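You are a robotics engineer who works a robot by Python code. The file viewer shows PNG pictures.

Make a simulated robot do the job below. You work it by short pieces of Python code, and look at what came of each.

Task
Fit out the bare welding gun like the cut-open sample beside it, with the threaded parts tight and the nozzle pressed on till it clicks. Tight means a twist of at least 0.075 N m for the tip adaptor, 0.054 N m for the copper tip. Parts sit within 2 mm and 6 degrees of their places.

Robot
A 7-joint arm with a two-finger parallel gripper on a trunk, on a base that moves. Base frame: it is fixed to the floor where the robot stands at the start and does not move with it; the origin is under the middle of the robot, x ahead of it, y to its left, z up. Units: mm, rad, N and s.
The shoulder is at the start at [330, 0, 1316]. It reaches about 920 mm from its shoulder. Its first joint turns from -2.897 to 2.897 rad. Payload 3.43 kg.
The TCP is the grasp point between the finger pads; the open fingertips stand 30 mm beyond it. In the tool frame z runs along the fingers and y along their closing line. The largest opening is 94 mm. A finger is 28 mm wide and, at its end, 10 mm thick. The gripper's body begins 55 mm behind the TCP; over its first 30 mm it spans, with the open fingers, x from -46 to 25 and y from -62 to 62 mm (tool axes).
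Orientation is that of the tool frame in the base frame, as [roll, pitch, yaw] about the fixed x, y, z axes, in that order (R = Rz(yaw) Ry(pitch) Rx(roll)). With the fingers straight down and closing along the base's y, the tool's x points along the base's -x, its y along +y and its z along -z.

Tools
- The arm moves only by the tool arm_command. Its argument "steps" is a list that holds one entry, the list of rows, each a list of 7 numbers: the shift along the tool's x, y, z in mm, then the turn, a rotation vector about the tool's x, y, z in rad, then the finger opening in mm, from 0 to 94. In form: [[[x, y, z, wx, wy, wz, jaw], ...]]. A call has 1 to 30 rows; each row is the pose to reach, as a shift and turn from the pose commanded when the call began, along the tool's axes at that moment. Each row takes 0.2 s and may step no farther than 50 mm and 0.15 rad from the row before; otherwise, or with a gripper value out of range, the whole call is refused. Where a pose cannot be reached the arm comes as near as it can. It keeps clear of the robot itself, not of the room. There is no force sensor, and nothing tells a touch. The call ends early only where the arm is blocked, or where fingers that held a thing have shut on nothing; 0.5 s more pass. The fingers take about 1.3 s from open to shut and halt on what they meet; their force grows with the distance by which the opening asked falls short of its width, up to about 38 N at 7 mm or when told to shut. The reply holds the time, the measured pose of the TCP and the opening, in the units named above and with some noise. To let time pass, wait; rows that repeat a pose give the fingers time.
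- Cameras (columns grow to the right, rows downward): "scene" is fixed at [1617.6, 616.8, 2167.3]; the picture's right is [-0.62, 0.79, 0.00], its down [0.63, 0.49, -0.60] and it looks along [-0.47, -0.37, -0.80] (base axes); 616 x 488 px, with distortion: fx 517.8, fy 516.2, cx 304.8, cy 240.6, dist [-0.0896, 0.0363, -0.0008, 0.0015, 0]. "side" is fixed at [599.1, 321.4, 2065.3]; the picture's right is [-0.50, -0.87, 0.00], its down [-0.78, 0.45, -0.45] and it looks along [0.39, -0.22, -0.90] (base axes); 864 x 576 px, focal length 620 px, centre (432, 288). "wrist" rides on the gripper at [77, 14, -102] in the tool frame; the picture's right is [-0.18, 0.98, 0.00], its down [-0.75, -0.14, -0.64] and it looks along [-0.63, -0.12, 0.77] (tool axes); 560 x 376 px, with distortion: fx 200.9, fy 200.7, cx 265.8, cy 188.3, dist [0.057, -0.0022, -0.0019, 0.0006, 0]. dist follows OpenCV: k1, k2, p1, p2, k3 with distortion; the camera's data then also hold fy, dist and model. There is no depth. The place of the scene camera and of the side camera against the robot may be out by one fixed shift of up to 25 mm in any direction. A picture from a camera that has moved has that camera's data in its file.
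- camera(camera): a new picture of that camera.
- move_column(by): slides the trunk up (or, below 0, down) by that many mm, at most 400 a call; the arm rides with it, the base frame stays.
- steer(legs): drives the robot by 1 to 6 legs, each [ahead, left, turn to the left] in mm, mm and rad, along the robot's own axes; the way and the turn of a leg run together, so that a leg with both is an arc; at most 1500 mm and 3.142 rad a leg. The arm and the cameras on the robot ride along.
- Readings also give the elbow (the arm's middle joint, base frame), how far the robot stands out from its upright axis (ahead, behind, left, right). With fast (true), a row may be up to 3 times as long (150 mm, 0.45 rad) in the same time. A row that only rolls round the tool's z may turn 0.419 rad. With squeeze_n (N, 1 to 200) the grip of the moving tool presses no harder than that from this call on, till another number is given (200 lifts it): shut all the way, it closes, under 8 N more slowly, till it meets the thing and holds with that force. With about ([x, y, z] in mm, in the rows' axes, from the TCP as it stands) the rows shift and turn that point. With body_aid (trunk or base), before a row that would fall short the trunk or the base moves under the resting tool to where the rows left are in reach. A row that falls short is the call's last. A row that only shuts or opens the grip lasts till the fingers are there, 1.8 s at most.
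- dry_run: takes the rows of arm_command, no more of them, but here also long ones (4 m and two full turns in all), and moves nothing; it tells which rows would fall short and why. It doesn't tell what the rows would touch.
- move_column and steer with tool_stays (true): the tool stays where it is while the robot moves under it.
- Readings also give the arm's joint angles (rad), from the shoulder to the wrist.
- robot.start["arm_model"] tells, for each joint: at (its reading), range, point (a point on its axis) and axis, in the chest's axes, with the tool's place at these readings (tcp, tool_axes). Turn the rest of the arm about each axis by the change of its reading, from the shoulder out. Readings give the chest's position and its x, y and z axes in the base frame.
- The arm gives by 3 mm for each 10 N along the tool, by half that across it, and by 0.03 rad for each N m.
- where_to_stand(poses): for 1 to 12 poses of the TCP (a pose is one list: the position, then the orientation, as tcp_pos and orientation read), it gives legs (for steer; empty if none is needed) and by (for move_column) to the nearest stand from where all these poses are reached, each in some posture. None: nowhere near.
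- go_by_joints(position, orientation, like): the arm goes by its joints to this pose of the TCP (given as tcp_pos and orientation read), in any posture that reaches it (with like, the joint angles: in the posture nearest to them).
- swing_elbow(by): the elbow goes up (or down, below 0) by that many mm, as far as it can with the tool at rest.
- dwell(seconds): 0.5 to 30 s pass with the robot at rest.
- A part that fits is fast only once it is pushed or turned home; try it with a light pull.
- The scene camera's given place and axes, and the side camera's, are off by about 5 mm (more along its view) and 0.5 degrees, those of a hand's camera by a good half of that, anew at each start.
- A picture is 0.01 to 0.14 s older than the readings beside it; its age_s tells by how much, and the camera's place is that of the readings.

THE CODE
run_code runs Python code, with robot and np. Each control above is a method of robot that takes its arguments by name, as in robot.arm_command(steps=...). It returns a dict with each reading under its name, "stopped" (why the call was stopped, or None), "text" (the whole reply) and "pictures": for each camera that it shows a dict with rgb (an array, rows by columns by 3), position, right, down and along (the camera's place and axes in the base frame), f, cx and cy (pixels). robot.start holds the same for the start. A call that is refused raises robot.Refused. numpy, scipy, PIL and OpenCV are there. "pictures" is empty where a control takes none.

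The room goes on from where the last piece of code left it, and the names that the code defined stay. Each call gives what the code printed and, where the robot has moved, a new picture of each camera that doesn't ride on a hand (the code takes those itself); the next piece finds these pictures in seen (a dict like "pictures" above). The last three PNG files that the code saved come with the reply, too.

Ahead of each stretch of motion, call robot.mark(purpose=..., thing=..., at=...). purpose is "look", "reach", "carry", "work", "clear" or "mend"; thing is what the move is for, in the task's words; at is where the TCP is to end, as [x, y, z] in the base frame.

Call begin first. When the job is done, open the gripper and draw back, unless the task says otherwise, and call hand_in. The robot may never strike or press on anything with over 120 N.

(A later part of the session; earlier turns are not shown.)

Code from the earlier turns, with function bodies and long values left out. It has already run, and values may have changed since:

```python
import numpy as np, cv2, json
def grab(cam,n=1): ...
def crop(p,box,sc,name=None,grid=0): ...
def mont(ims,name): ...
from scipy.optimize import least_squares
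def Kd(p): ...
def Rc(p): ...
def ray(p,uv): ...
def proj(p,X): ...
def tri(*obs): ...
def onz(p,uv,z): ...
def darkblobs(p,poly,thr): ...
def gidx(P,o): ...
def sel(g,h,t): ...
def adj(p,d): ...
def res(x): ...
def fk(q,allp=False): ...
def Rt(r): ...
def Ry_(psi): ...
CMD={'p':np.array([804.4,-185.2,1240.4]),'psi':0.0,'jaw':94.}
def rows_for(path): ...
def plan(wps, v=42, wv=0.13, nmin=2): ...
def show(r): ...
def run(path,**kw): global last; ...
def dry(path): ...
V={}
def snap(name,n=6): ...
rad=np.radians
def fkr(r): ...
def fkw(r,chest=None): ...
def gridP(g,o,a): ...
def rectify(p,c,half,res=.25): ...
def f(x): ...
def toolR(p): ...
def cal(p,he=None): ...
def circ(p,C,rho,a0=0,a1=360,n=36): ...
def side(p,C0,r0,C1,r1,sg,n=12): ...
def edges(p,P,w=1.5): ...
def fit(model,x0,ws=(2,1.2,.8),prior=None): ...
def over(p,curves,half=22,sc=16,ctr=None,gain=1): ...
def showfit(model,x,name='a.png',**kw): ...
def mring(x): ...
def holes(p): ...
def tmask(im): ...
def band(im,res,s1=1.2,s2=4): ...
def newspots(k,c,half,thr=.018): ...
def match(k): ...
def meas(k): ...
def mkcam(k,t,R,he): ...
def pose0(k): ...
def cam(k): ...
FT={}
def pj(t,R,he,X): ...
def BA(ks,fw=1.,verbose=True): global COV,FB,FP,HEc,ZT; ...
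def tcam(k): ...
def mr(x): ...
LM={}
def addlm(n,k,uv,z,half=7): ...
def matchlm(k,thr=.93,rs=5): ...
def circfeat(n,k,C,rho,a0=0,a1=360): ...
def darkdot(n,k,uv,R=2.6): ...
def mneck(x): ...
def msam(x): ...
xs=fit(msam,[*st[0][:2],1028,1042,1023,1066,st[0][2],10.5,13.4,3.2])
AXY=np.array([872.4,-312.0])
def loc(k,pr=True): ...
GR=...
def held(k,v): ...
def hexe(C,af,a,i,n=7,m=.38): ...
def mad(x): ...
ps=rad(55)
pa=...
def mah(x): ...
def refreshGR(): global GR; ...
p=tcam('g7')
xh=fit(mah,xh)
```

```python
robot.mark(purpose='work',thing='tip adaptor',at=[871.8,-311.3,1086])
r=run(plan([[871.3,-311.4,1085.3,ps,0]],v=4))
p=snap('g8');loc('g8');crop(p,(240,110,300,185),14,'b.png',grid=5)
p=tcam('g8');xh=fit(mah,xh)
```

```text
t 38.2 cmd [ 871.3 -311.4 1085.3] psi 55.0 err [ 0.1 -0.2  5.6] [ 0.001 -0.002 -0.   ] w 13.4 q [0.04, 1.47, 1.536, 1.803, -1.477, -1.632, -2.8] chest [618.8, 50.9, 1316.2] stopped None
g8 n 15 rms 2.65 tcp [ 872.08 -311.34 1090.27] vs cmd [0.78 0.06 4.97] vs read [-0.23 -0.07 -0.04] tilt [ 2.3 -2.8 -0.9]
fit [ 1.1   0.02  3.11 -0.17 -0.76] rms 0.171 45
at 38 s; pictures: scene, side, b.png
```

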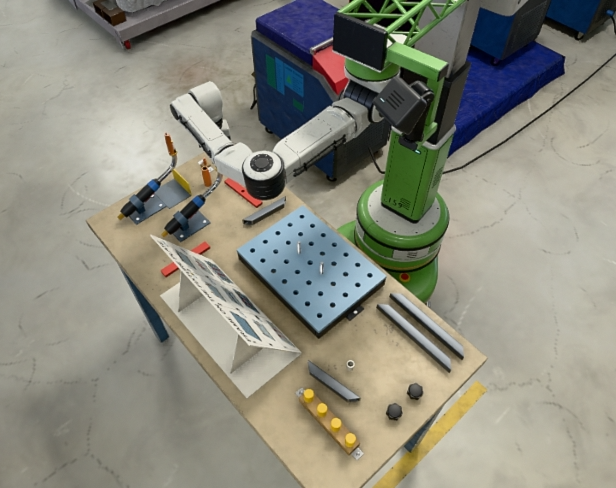

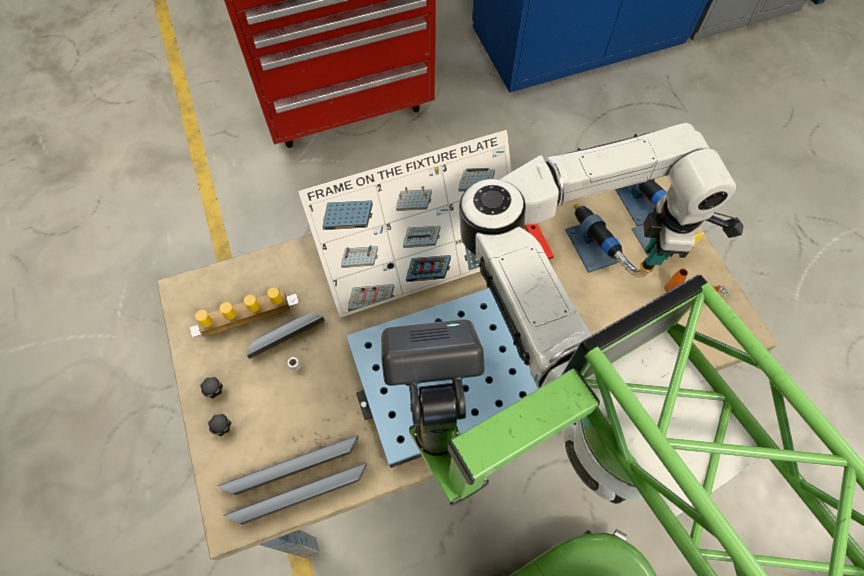

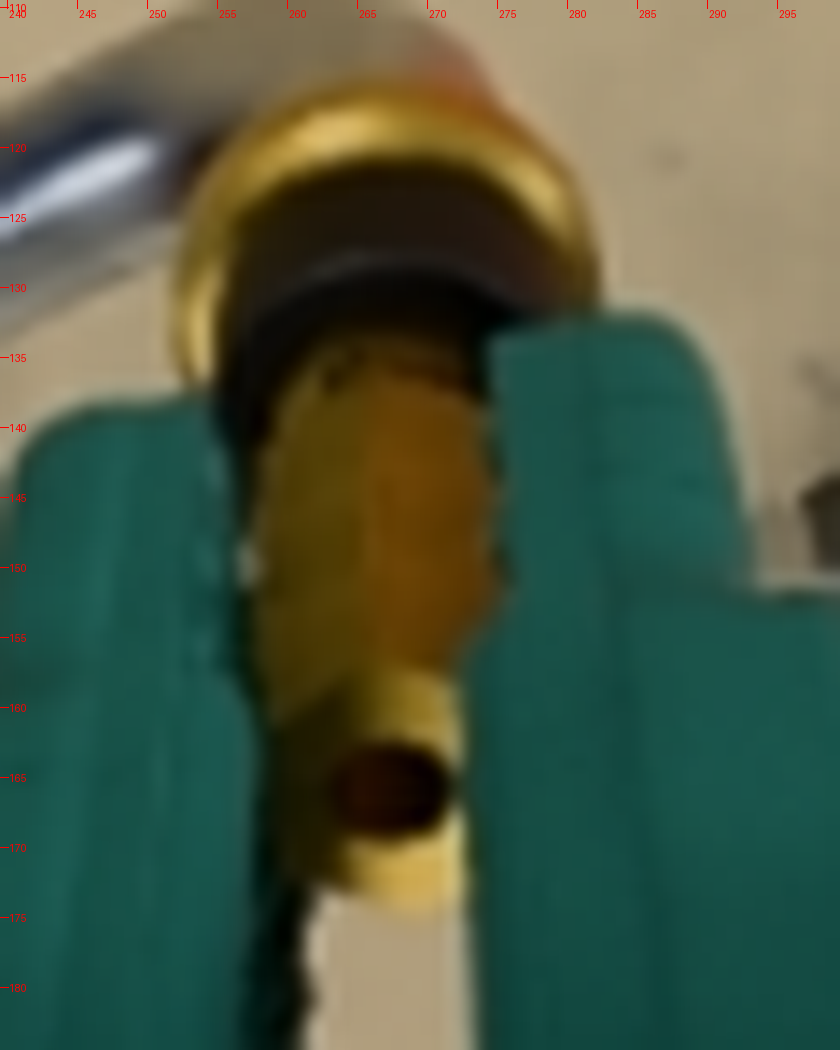

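```python
def roll(pos,a,b,jaw,st=.36):
    n=2
    while True:
        sp=np.minimum(1,np.minimum(np.arange(1,n+1),np.arange(n,0,-1))*.5)
        if sp.sum()*st>=abs(b-a):break
        n+=1
    return [[*pos,a+(b-a)*t,jaw] for t in np.cumsum(sp)/sp.sum()]
pos=[871.4,-311.4,1087.5]
pa=[[*pos,ps,0]]+roll(pos,ps,rad(-265),0);dry(pa)
```

```text
every row is in reach
at 38 s; pictures: scene, side
```

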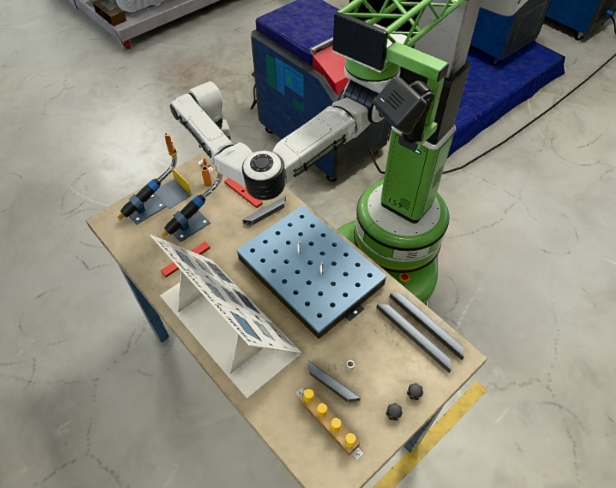

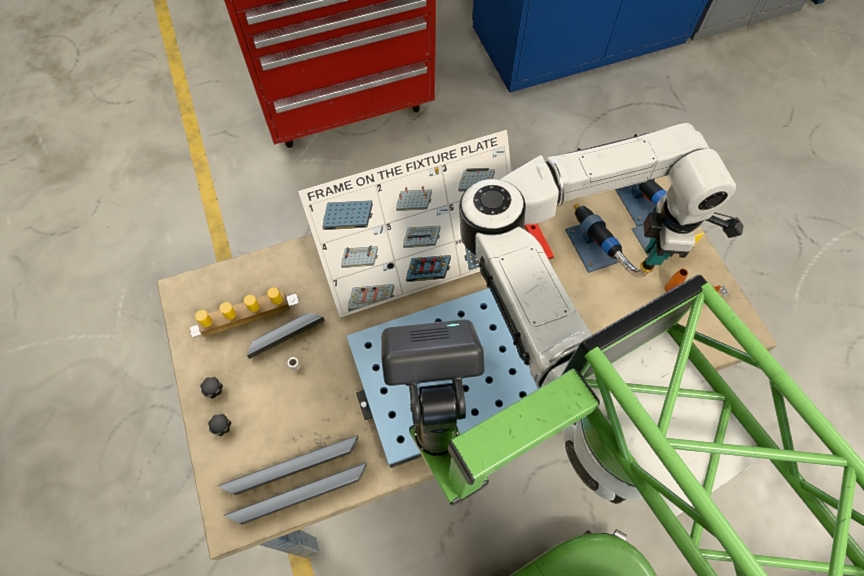

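```python
pe=rad(-245)
r=run([[*pos,ps,0]]+roll(pos,ps,pe,0))
p=snap('g9');loc('g9');crop(p,(240,110,300,185),14,'b.png',grid=5);crop(p,(0,0,560,376),2,'a.png',grid=20)
p=tcam('g9');xh=fit(mah,xh)
```

```text
t 42.2 cmd [ 871.4 -311.4 1087.5] psi -245.0 err [-0.2  1.   1.5] [ 0.003  0.002 -0.004] w 13.3 q [0.04, 1.566, 1.62, 1.801, -1.557, -1.527, 2.44] chest [617.5, 49.8, 1313.5] stopped None
g9 n 14 rms 1.19 tcp [ 871.48 -310.75 1088.75] vs cmd [0.08 0.65 1.25] vs read [-0.09  0.02 -0.29] tilt [ 3.3  2.3 -5. ]
fit [ 1.19  0.08  3.09 -0.57 -1.66] rms 0.189 43
at 42 s; pictures: scene, side, b.png, a.png
```

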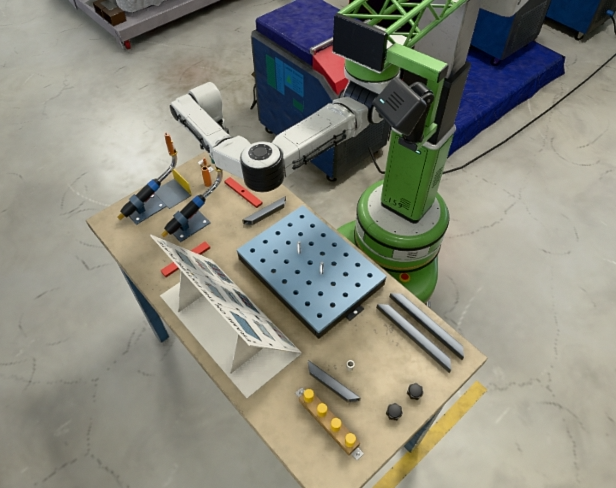

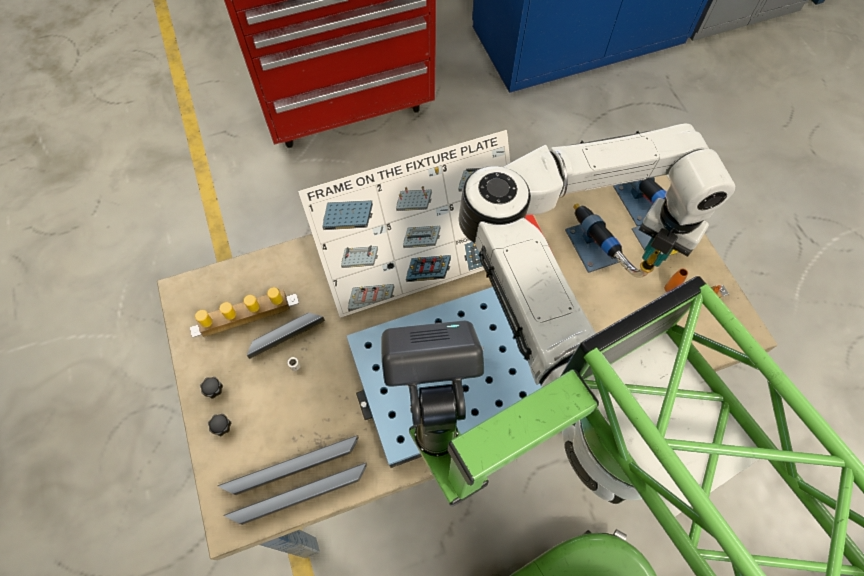

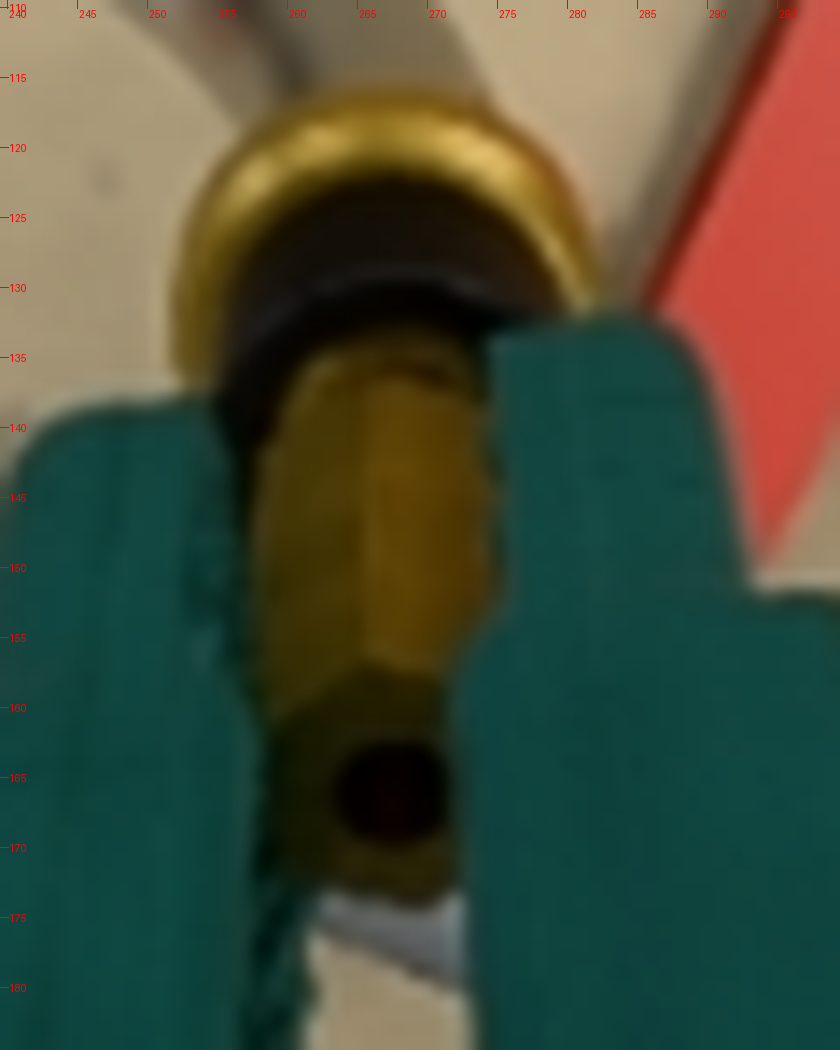

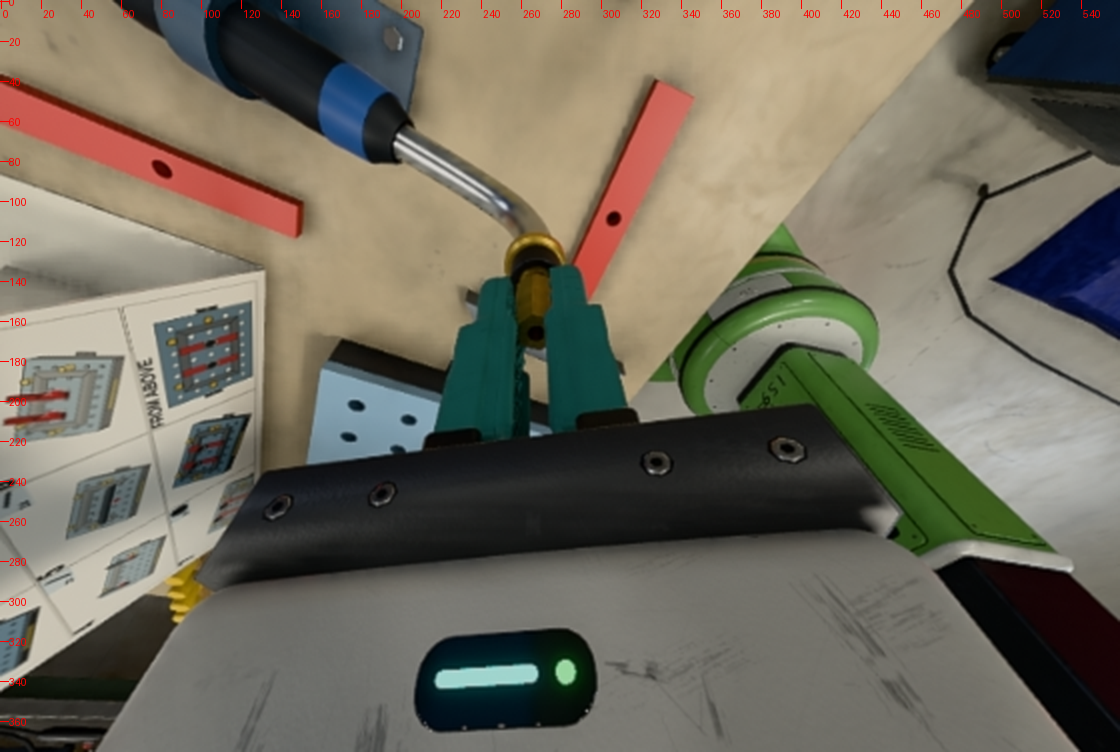

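```python
r=run([[*pos,pe,24]]+roll(pos,pe,ps,24,.41))
p=snap('g10');loc('g10');crop(p,(240,110,300,185),14,'b.png',grid=5)
def hexfit(k,z,a,af=13.5,name='a.png'):
    p=cam(k)
    def m(x):
        C=np.r_[x[:2],z];return [(p,hexe(C,x[2],x[3],i)) for i in range(6)]+[(p,circ(p,C,x[4],n=20))]
    x=fit(m,[*AXY,af,a,3]);showfit(m,x,name,gain=1.5)
    o=p['position'];d=np.r_[x[:2],z]-o;s=((AXY-o[:2])@d[:2])/(d[:2]@d[:2]);print('flat normal',np.degrees(x[3])%60,'top on axis',o+s*d,'af',x[2]*s);return x
AXY=np.array([871.8,-311.25])
x=hexfit('g10',1076,ps+np.pi/2)
```

```text
t 46.1 cmd [ 871.4 -311.4 1087.5] psi 55.0 err [-0.3 -0.3  0.8] [0.004 0.003 0.002] w 24.4 q [0.04, 1.466, 1.538, 1.801, -1.478, -1.63, -2.8] chest [617.4, 49.4, 1314.9] stopped None
g10 n 15 rms 2.99 tcp [ 871.94 -311.31 1088.07] vs cmd [0.54 0.09 0.57] vs read [ 0.45 -0.01  0.07] tilt [4.2 0.6 0.6]
fit [ 872.56 -310.71   13.31    2.55    3.1 ] rms 0.137 62
flat normal 25.894518092800723 top on axis [ 871.916 -311.364 1077.342] af 13.15402129073507
at 46 s; pictures: scene, side, b.png, a.png
```

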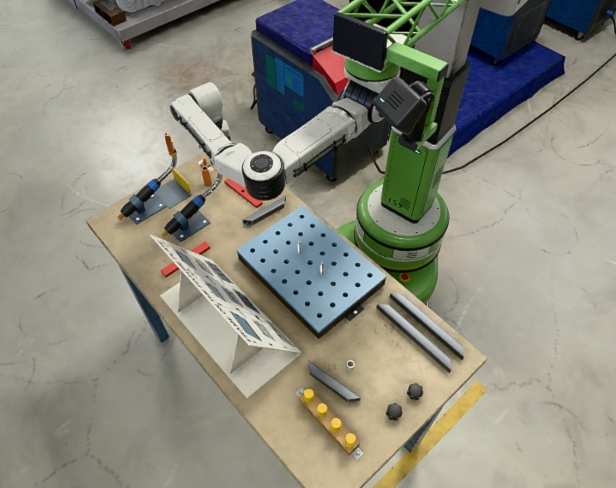

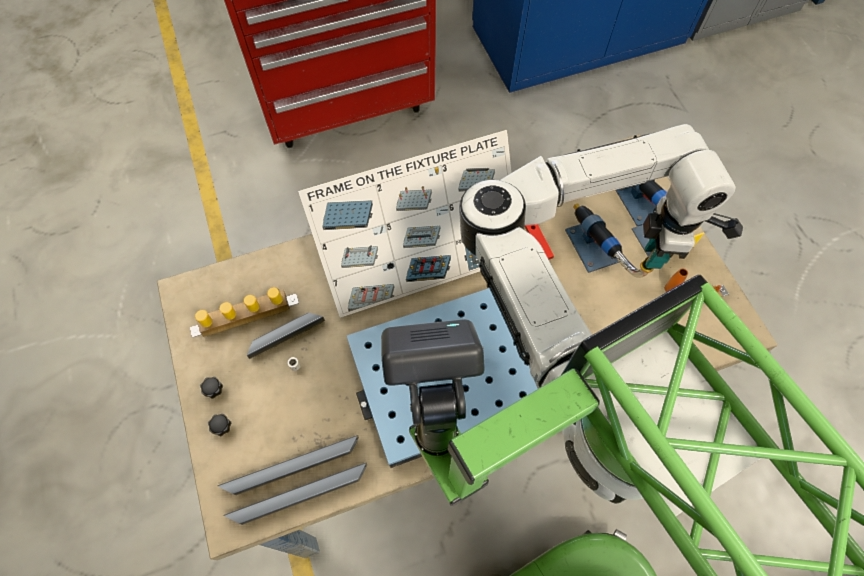

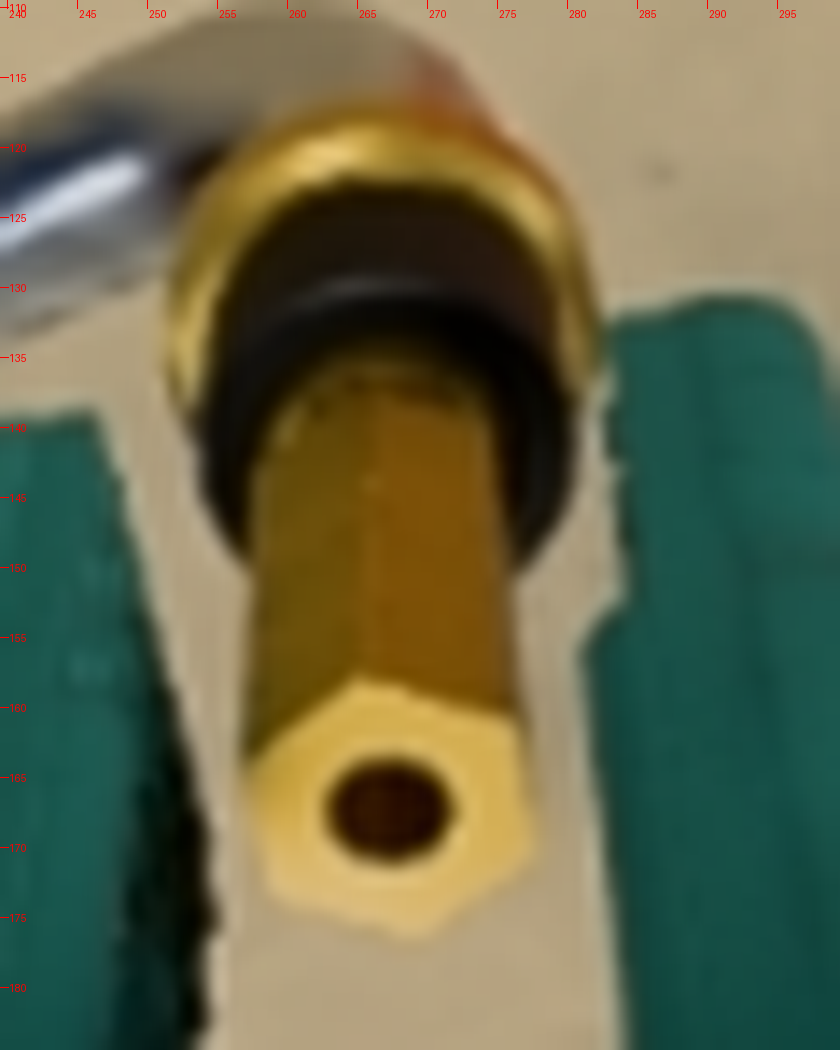

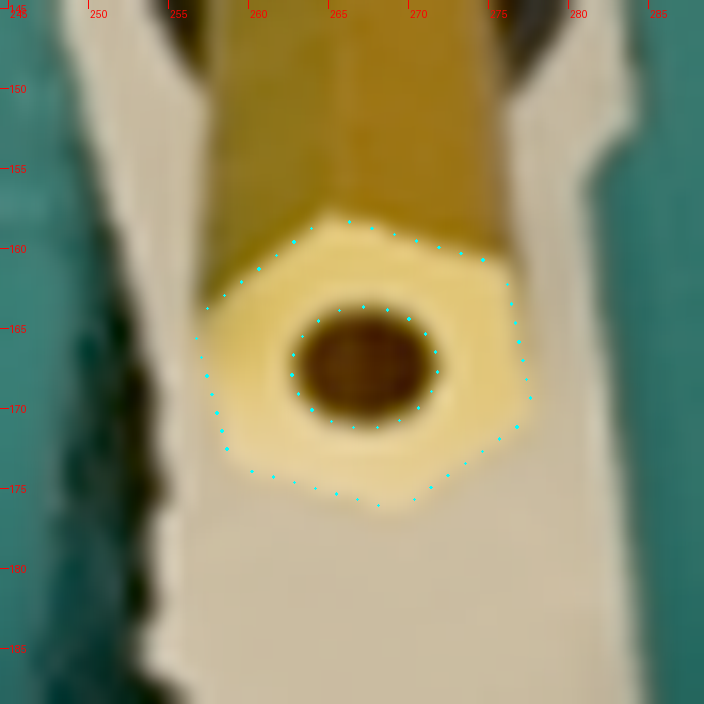

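```python
def stroke(a,b,dz=-.8,sq=20,st=.36):
    p0=list(CMD['p']);p1=[p0[0],p0[1],p0[2]+dz]
    return run([[*p0,a,0],[*p1,a-.12,0]]+roll(p1,a-.12,b,0,st),squeeze_n=sq)
r=stroke(ps,pe)
p=snap('g11');loc('g11');mont([crop(V[k],(240,110,300,185),12,grid=5) for k in('g9','g11')],'b.png')
```

```text
t 50.9 cmd [ 871.4 -311.4 1086.7] psi -245.0 err [ 0.4 -1.3  0.1] [-0.002  0.003 -0.003] w 13.3 q [0.038, 1.543, 1.618, 1.803, -1.534, -1.529, 2.436] chest [617.7, 49.5, 1318.3] stopped None
g11 n 12 rms 1.19 tcp [ 871.47 -310.9  1086.69] vs cmd [ 0.07  0.5  -0.01] vs read [0.18 1.28 0.06] tilt [-0.5  2.6 -2.7]
at 51 s; pictures: scene, side, b.png
```

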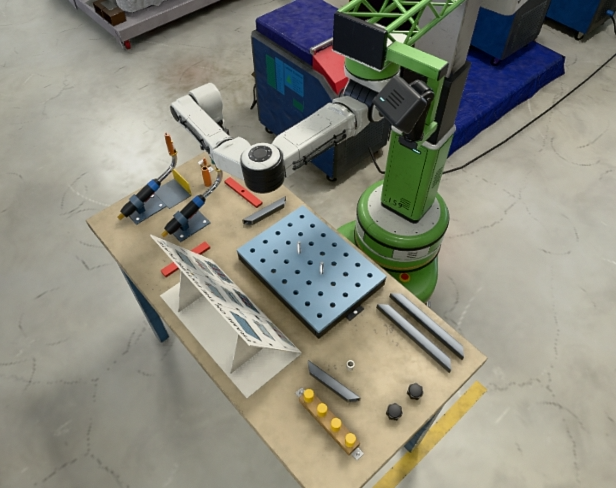

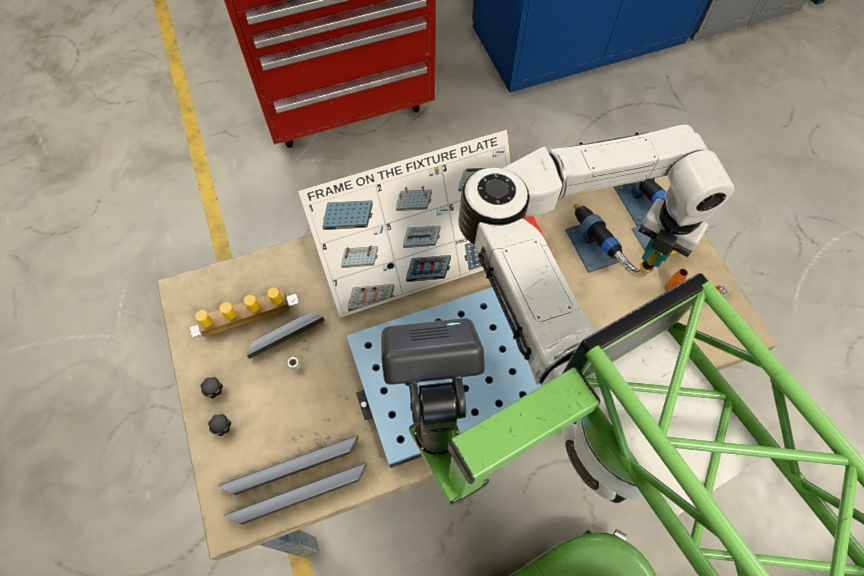

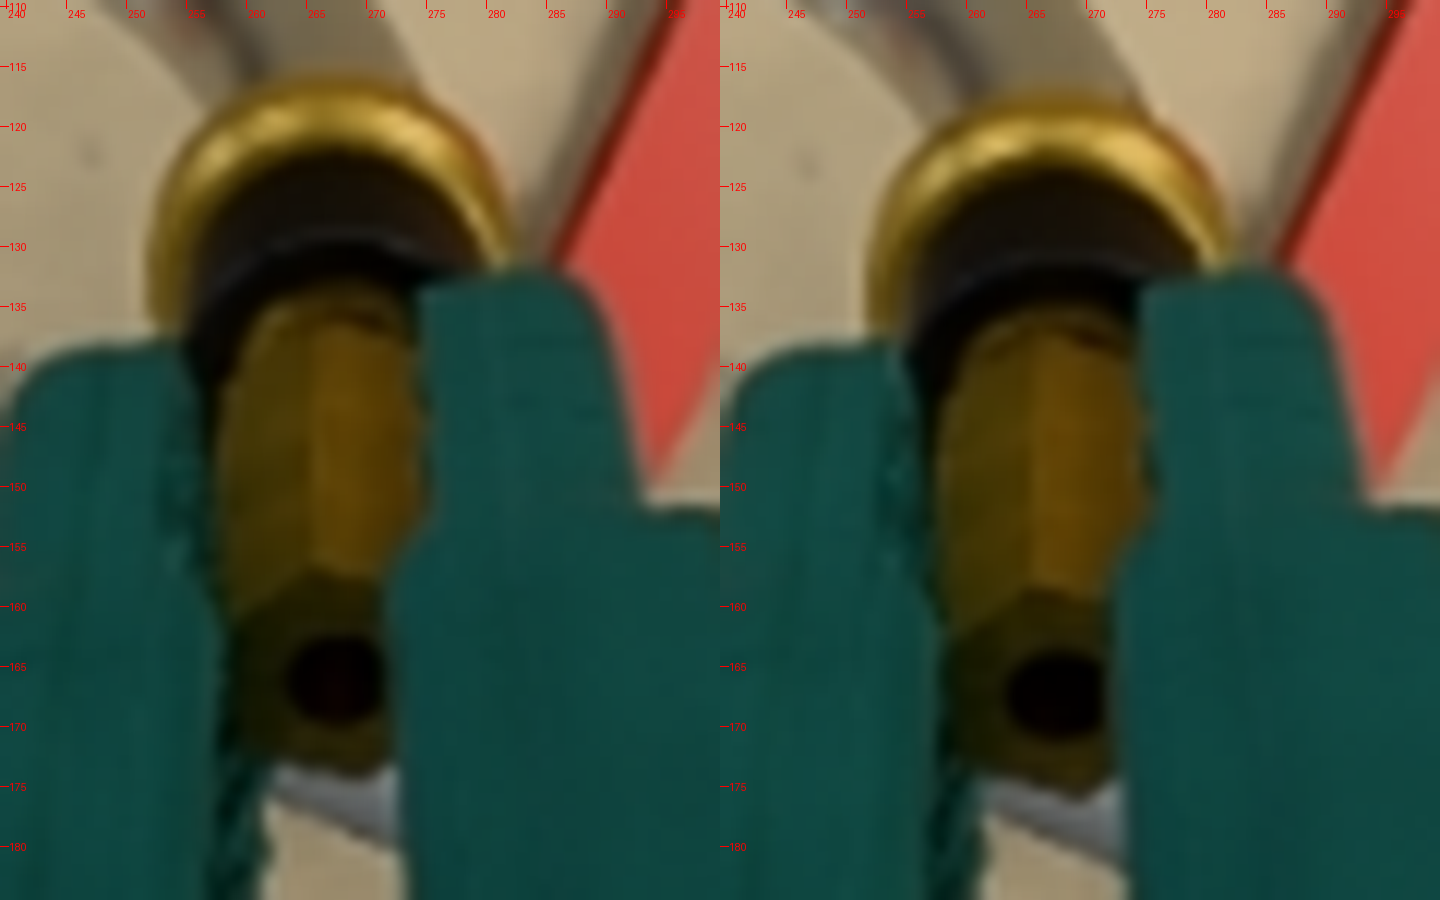

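```python
def rewind(a,jaw=24):
    p0=list(CMD['p']);b=CMD['psi'];return run([[*p0,b,jaw]]+roll(p0,b,a,jaw,.41))
r=rewind(ps)
p=snap('g12');loc('g12');x=hexfit('g12',1076,ps+np.pi/2)
def flangefit(k):
    p=cam(k);m=lambda x:[(p,circ(p,np.r_[x[:2],1023],x[2],-80,80,40))]
    return fit(m,[*AXY,13.3],prior=lambda x:(x[2]-13.3)*20)
for k in('g10','g12'):flangefit(k)
mont([crop(V[k],(240,110,300,185),12,grid=5) for k in('g10','g12')],'b.png')
```

```text
t 54.8 cmd [ 871.4 -311.4 1086.7] psi 55.0 err [0.  0.2 1. ] [0.001 0.001 0.002] w 24.4 q [0.037, 1.473, 1.55, 1.805, -1.482, -1.614, -2.803] chest [617.5, 51.0, 1315.5] stopped None
g12 n 14 rms 2.89 tcp [ 871.85 -310.88 1087.32] vs cmd [0.45 0.52 0.62] vs read [0.5  0.08 0.26] tilt [0.8 0.5 1. ]
fit [ 872.11 -311.2    13.25    2.53    3.04] rms 0.118 60
flat normal 24.798198588723977 top on axis [ 871.931 -311.381 1076.38 ] af 13.20313631365202
fit [ 872.74 -310.23   13.3 ] rms 0.282 28
fit [ 871.69 -311.6    13.3 ] rms 0.186 39
at 55 s; pictures: scene, side, a.png, b.png
```

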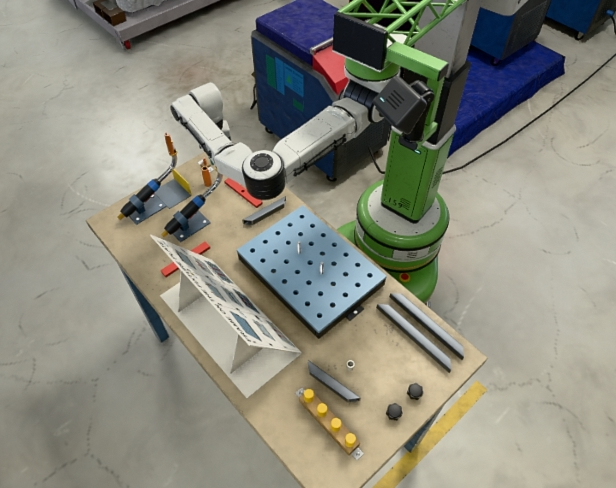

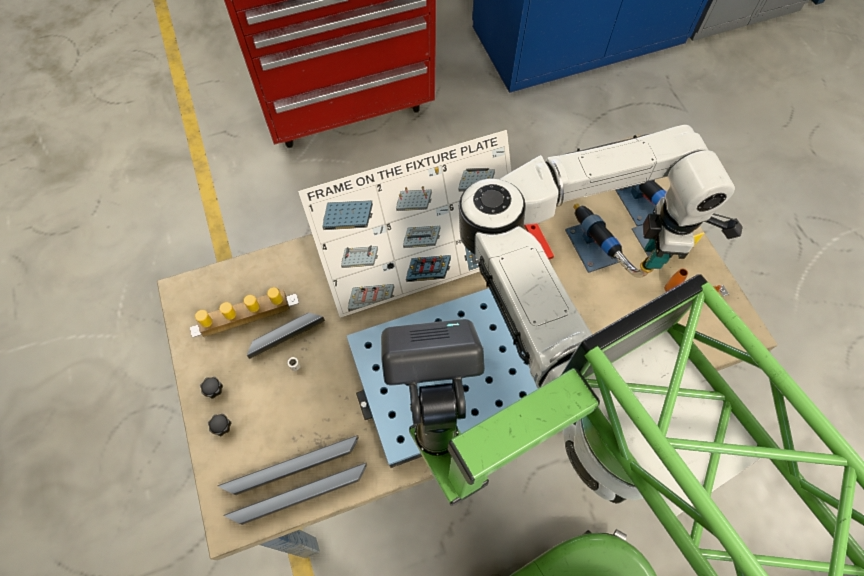

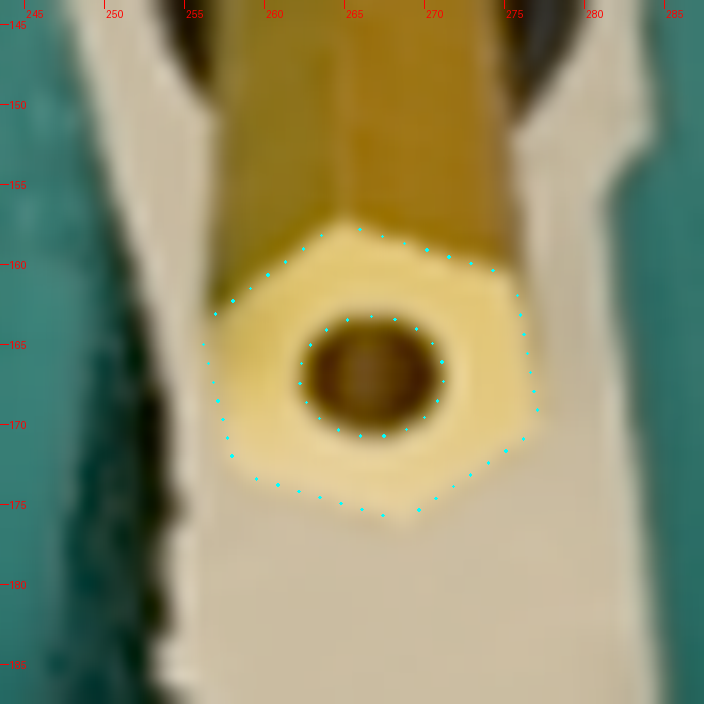

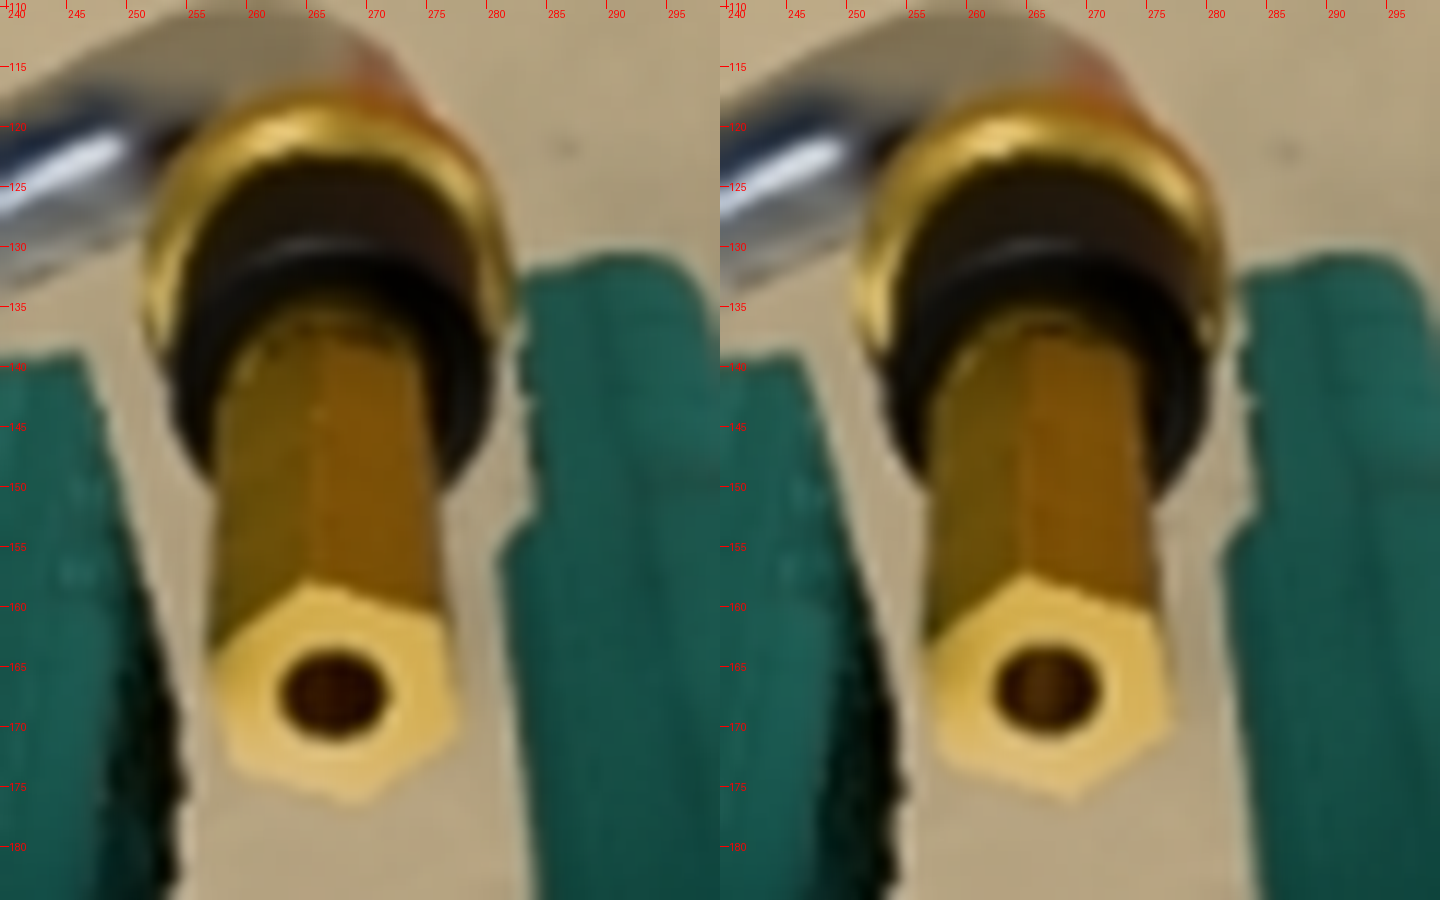

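```python
g1,g2,w1=cam('g1'),cam('g2'),cam('w1')
xs=fit(msam,xs+np.r_[-.2,0,.5,.5,.5,.5,.5,0,0,0])
ims=[]
for k in('g2','g4'):
    q=cam(k);ims.append(over(q,[circ(q,np.r_[xs[:2],z],7,-90,90,15) for z in(1070,1073,1076)],half=24,sc=16))
mont(ims,'c.png')
r=stroke(ps,pe)
p=snap('g13');loc('g13');mont([crop(V[k],(240,110,300,185),12,grid=5) for k in('g11','g13')],'b.png')
```

```text
fit [ 913.4  -481.41 1028.22 1043.22 1022.28 1066.7  1103.67   10.54   13.24    2.78] rms 0.17 202
t 59.6 cmd [ 871.4 -311.4 1085.9] psi -245.0 err [ 0.   0.2 -0.4] [-0.003 -0.001 -0.007] w 13.3 q [0.037, 1.548, 1.627, 1.806, -1.534, -1.518, 2.436] chest [618.3, 49.4, 1318.6] stopped None
g13 n 12 rms 1.05 tcp [ 871.5  -310.93 1085.52] vs cmd [ 0.1   0.47 -0.38] vs read [-0.35  0.43  0.01] tilt [-2.2 -0.2 -5.6]
at 60 s; pictures: scene, side, c.png, b.png
```

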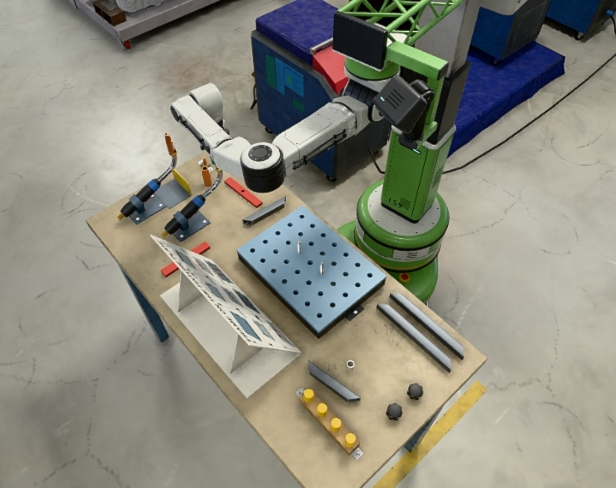

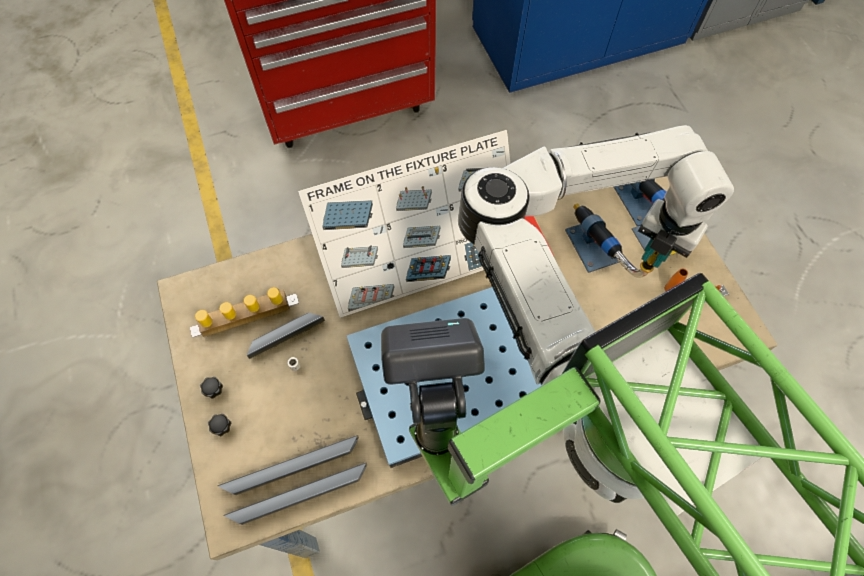

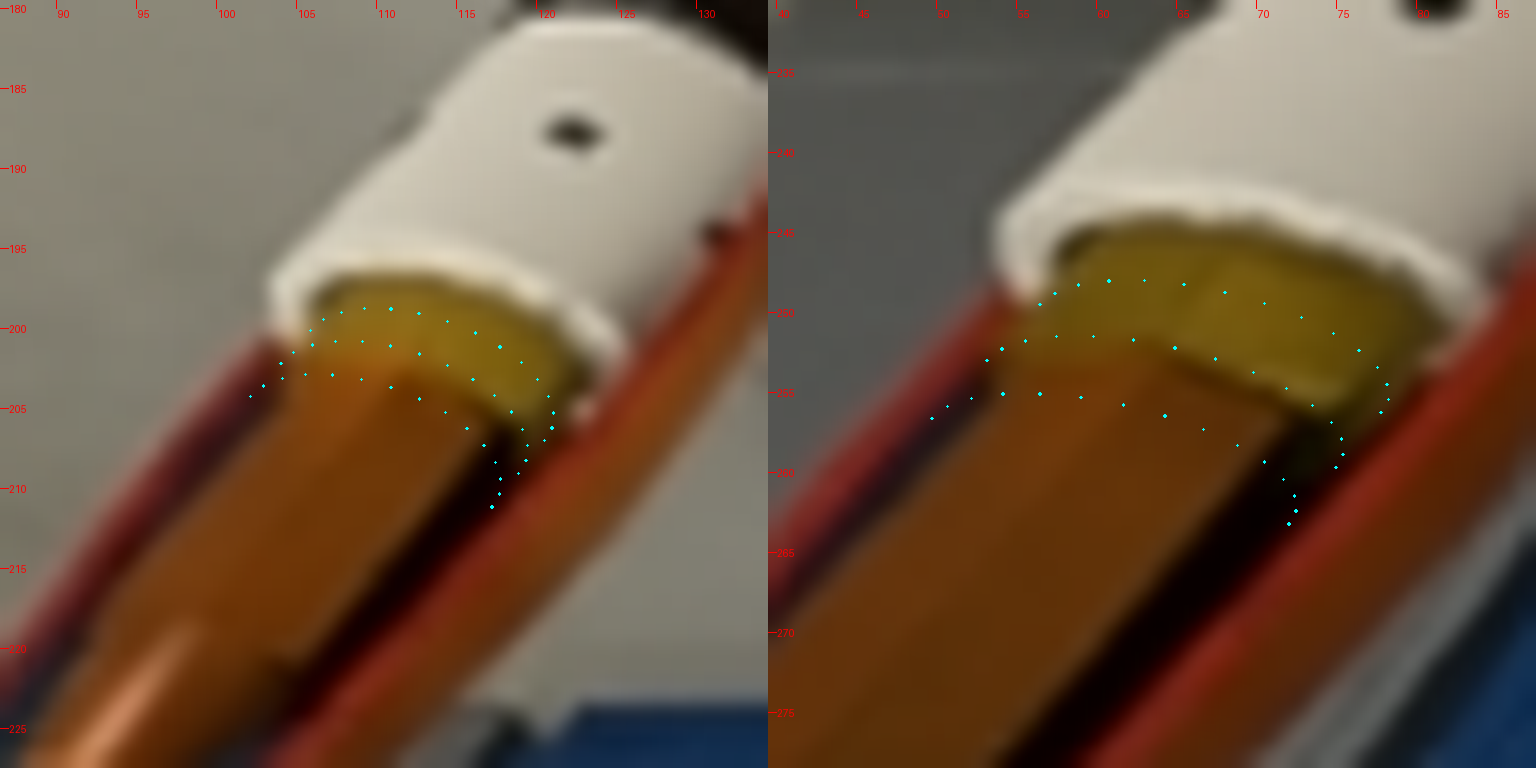

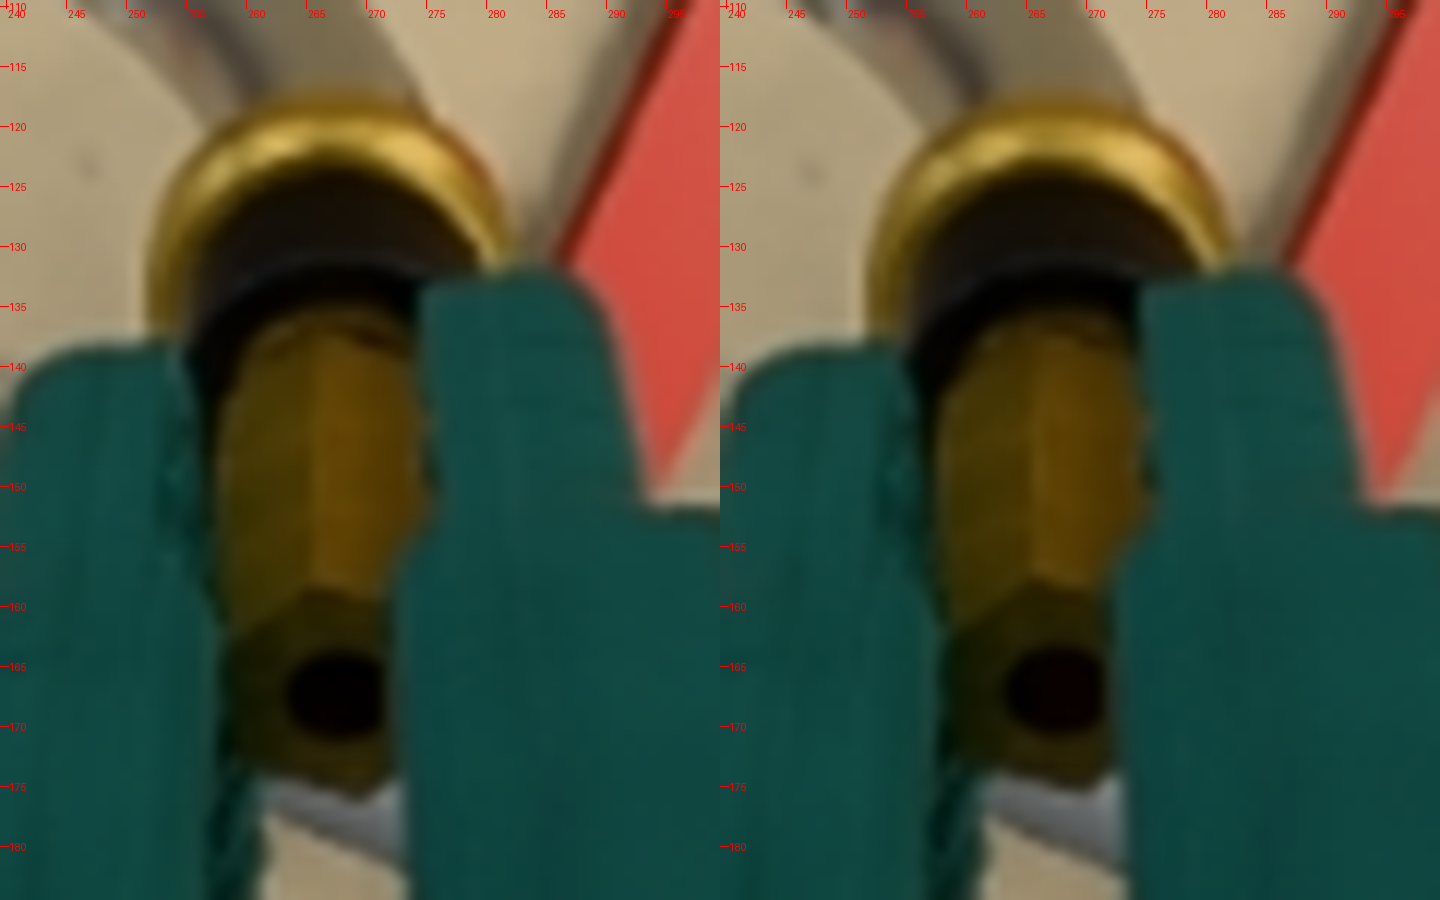

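```python
r=rewind(ps)
p=snap('g14');loc('g14');x=hexfit('g14',1075,ps+np.pi/2)
if abs(np.degrees(x[3])%60-25)<3:
    r=stroke(ps,pe,-1.0)
    p=snap('g15');loc('g15');mont([crop(V[k],(240,110,300,185),12,grid=5) for k in('g13','g15')],'b.png')
```

```text
t 63.9 cmd [ 871.4 -311.4 1085.9] psi 55.0 err [-0.4  0.2 -0.2] [-0.001  0.001 -0.002] w 24.4 q [0.037, 1.477, 1.555, 1.805, -1.484, -1.607, -2.8] chest [617.8, 50.5, 1316.9] stopped None
g14 n 15 rms 3.01 tcp [ 871.55 -311.   1085.84] vs cmd [ 0.15  0.4  -0.06] vs read [ 0.13 -0.08 -0.21] tilt [-0.   1.5 -1.5]
fit [ 871.94 -311.18   13.25    2.57    3.07] rms 0.18 61
flat normal 26.98926576429875 top on axis [ 871.838 -311.288 1075.219] af 13.219598264423025
t 68.7 cmd [ 871.4 -311.4 1084.9] psi -245.0 err [ 0.1 -0.1  0.2] [-0.004  0.001 -0.009] w 13.0 q [0.038, 1.56, 1.63, 1.806, -1.546, -1.511, 2.436] chest [618.4, 51.2, 1315.2] stopped None
g15 n 13 rms 1.28 tcp [ 871.75 -311.03 1085.31] vs cmd [0.35 0.37 0.41] vs read [0.2  0.05 0.31] tilt [-3.9  0.1 -6.2]
at 69 s; pictures: scene, side, a.png, b.png
```

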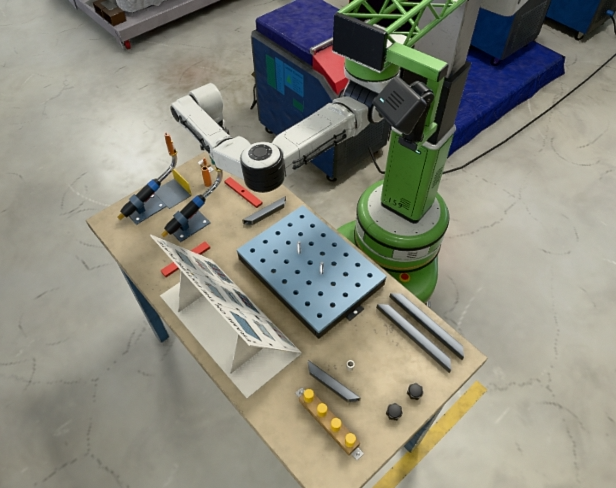

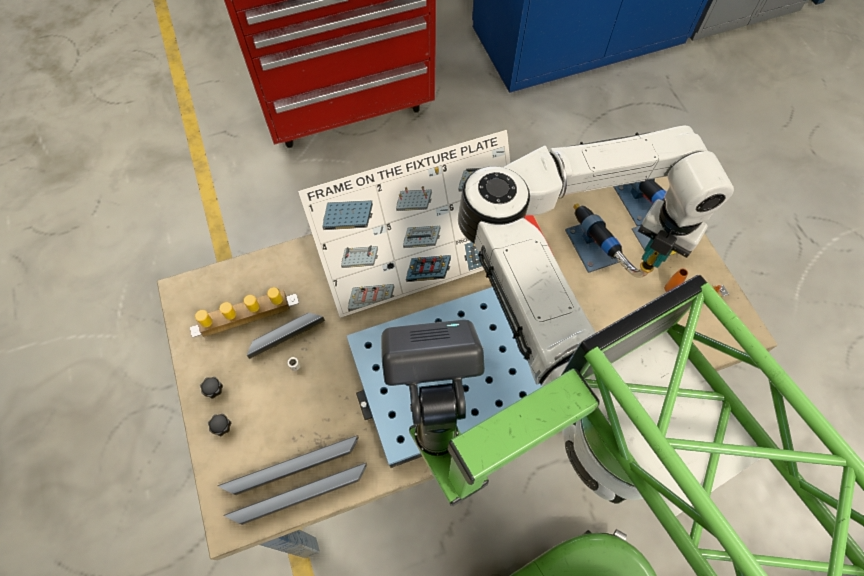

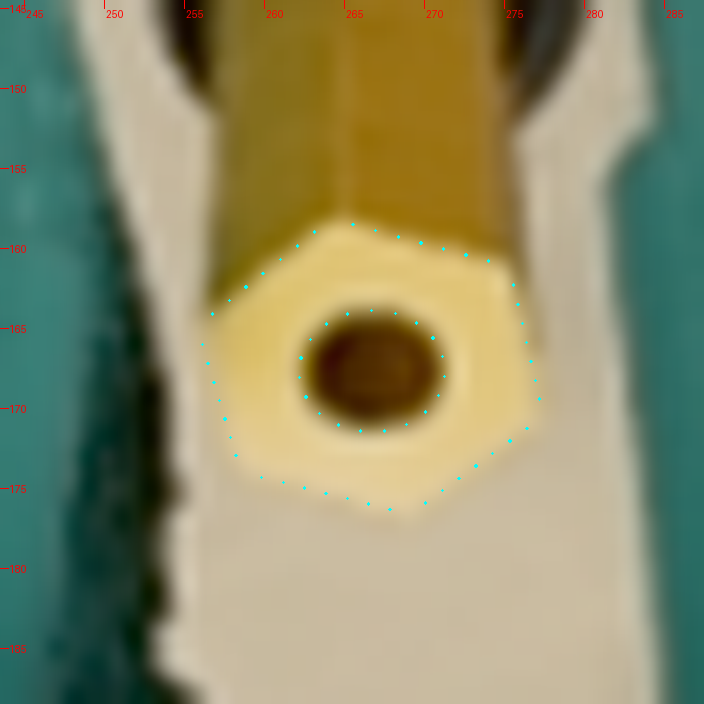

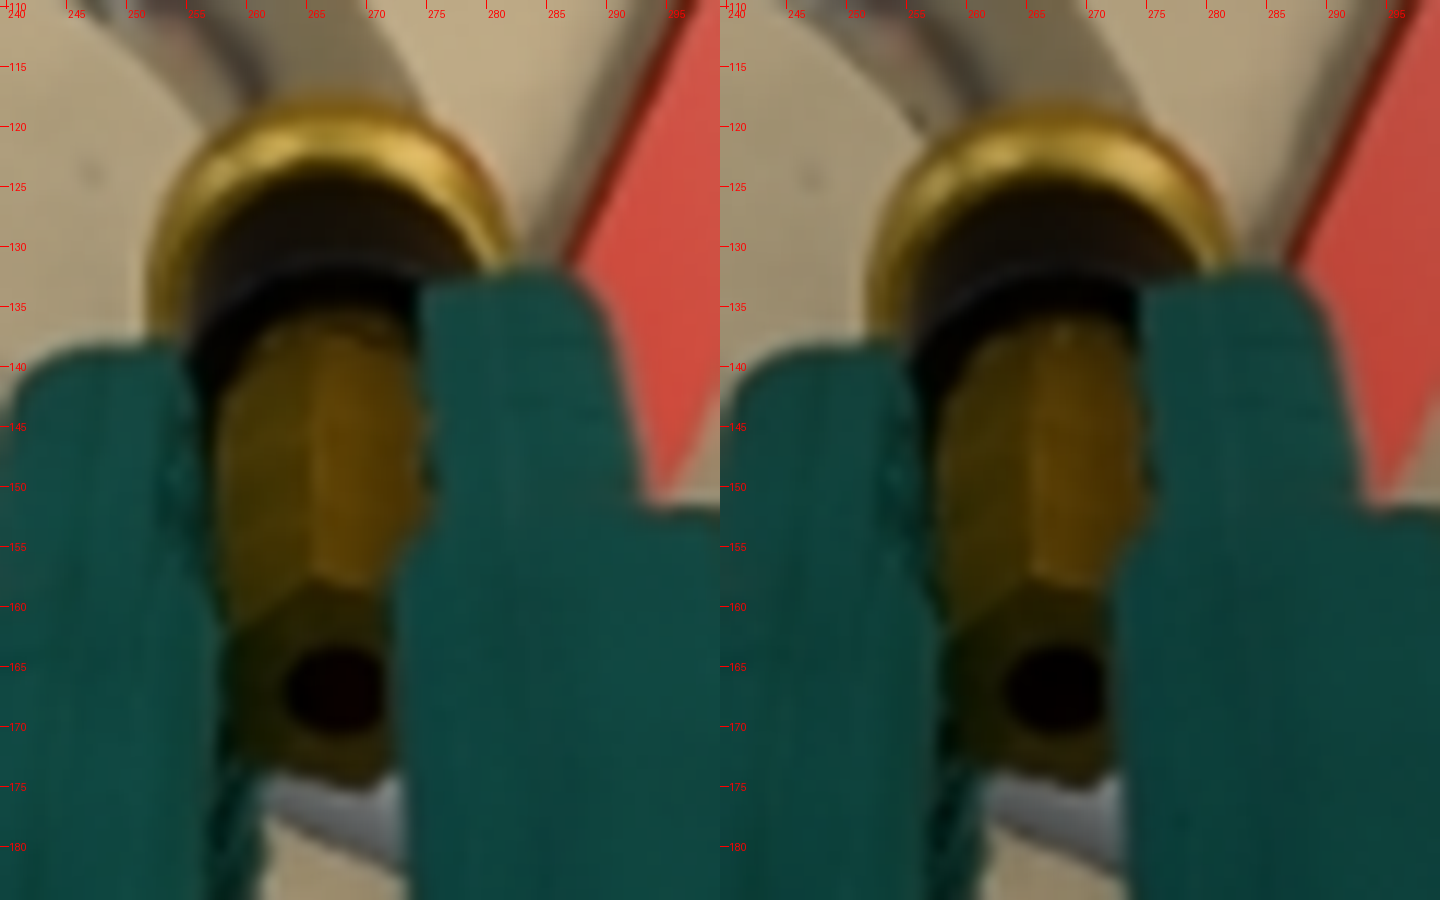

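```python
r=rewind(ps)
p=snap('g16');loc('g16');x=hexfit('g16',1074,ps+np.pi/2)
mont([crop(V[k],(240,110,300,185),10,grid=5) for k in('g12','g14','g16')],'b.png')
```

```text
t 72.6 cmd [ 871.4 -311.4 1084.9] psi 55.0 err [-0.2  0.2 -0.3] [ 0.003 -0.001  0.002] w 24.2 q [0.038, 1.477, 1.557, 1.805, -1.482, -1.609, -2.803] chest [617.1, 50.1, 1317.1] stopped None
g16 n 14 rms 2.53 tcp [ 871.13 -310.63 1085.17] vs cmd [-0.27  0.77  0.27] vs read [ 0.25  0.19 -0.23] tilt [ 3.  -1.3 -0.5]
fit [ 871.9  -310.94   13.3     2.57    3.07] rms 0.138 59
flat normal 27.35151371813791 top on axis [ 871.695 -311.144 1074.414] af 13.255809621035063
at 73 s; pictures: scene, side, a.png, b.png
```

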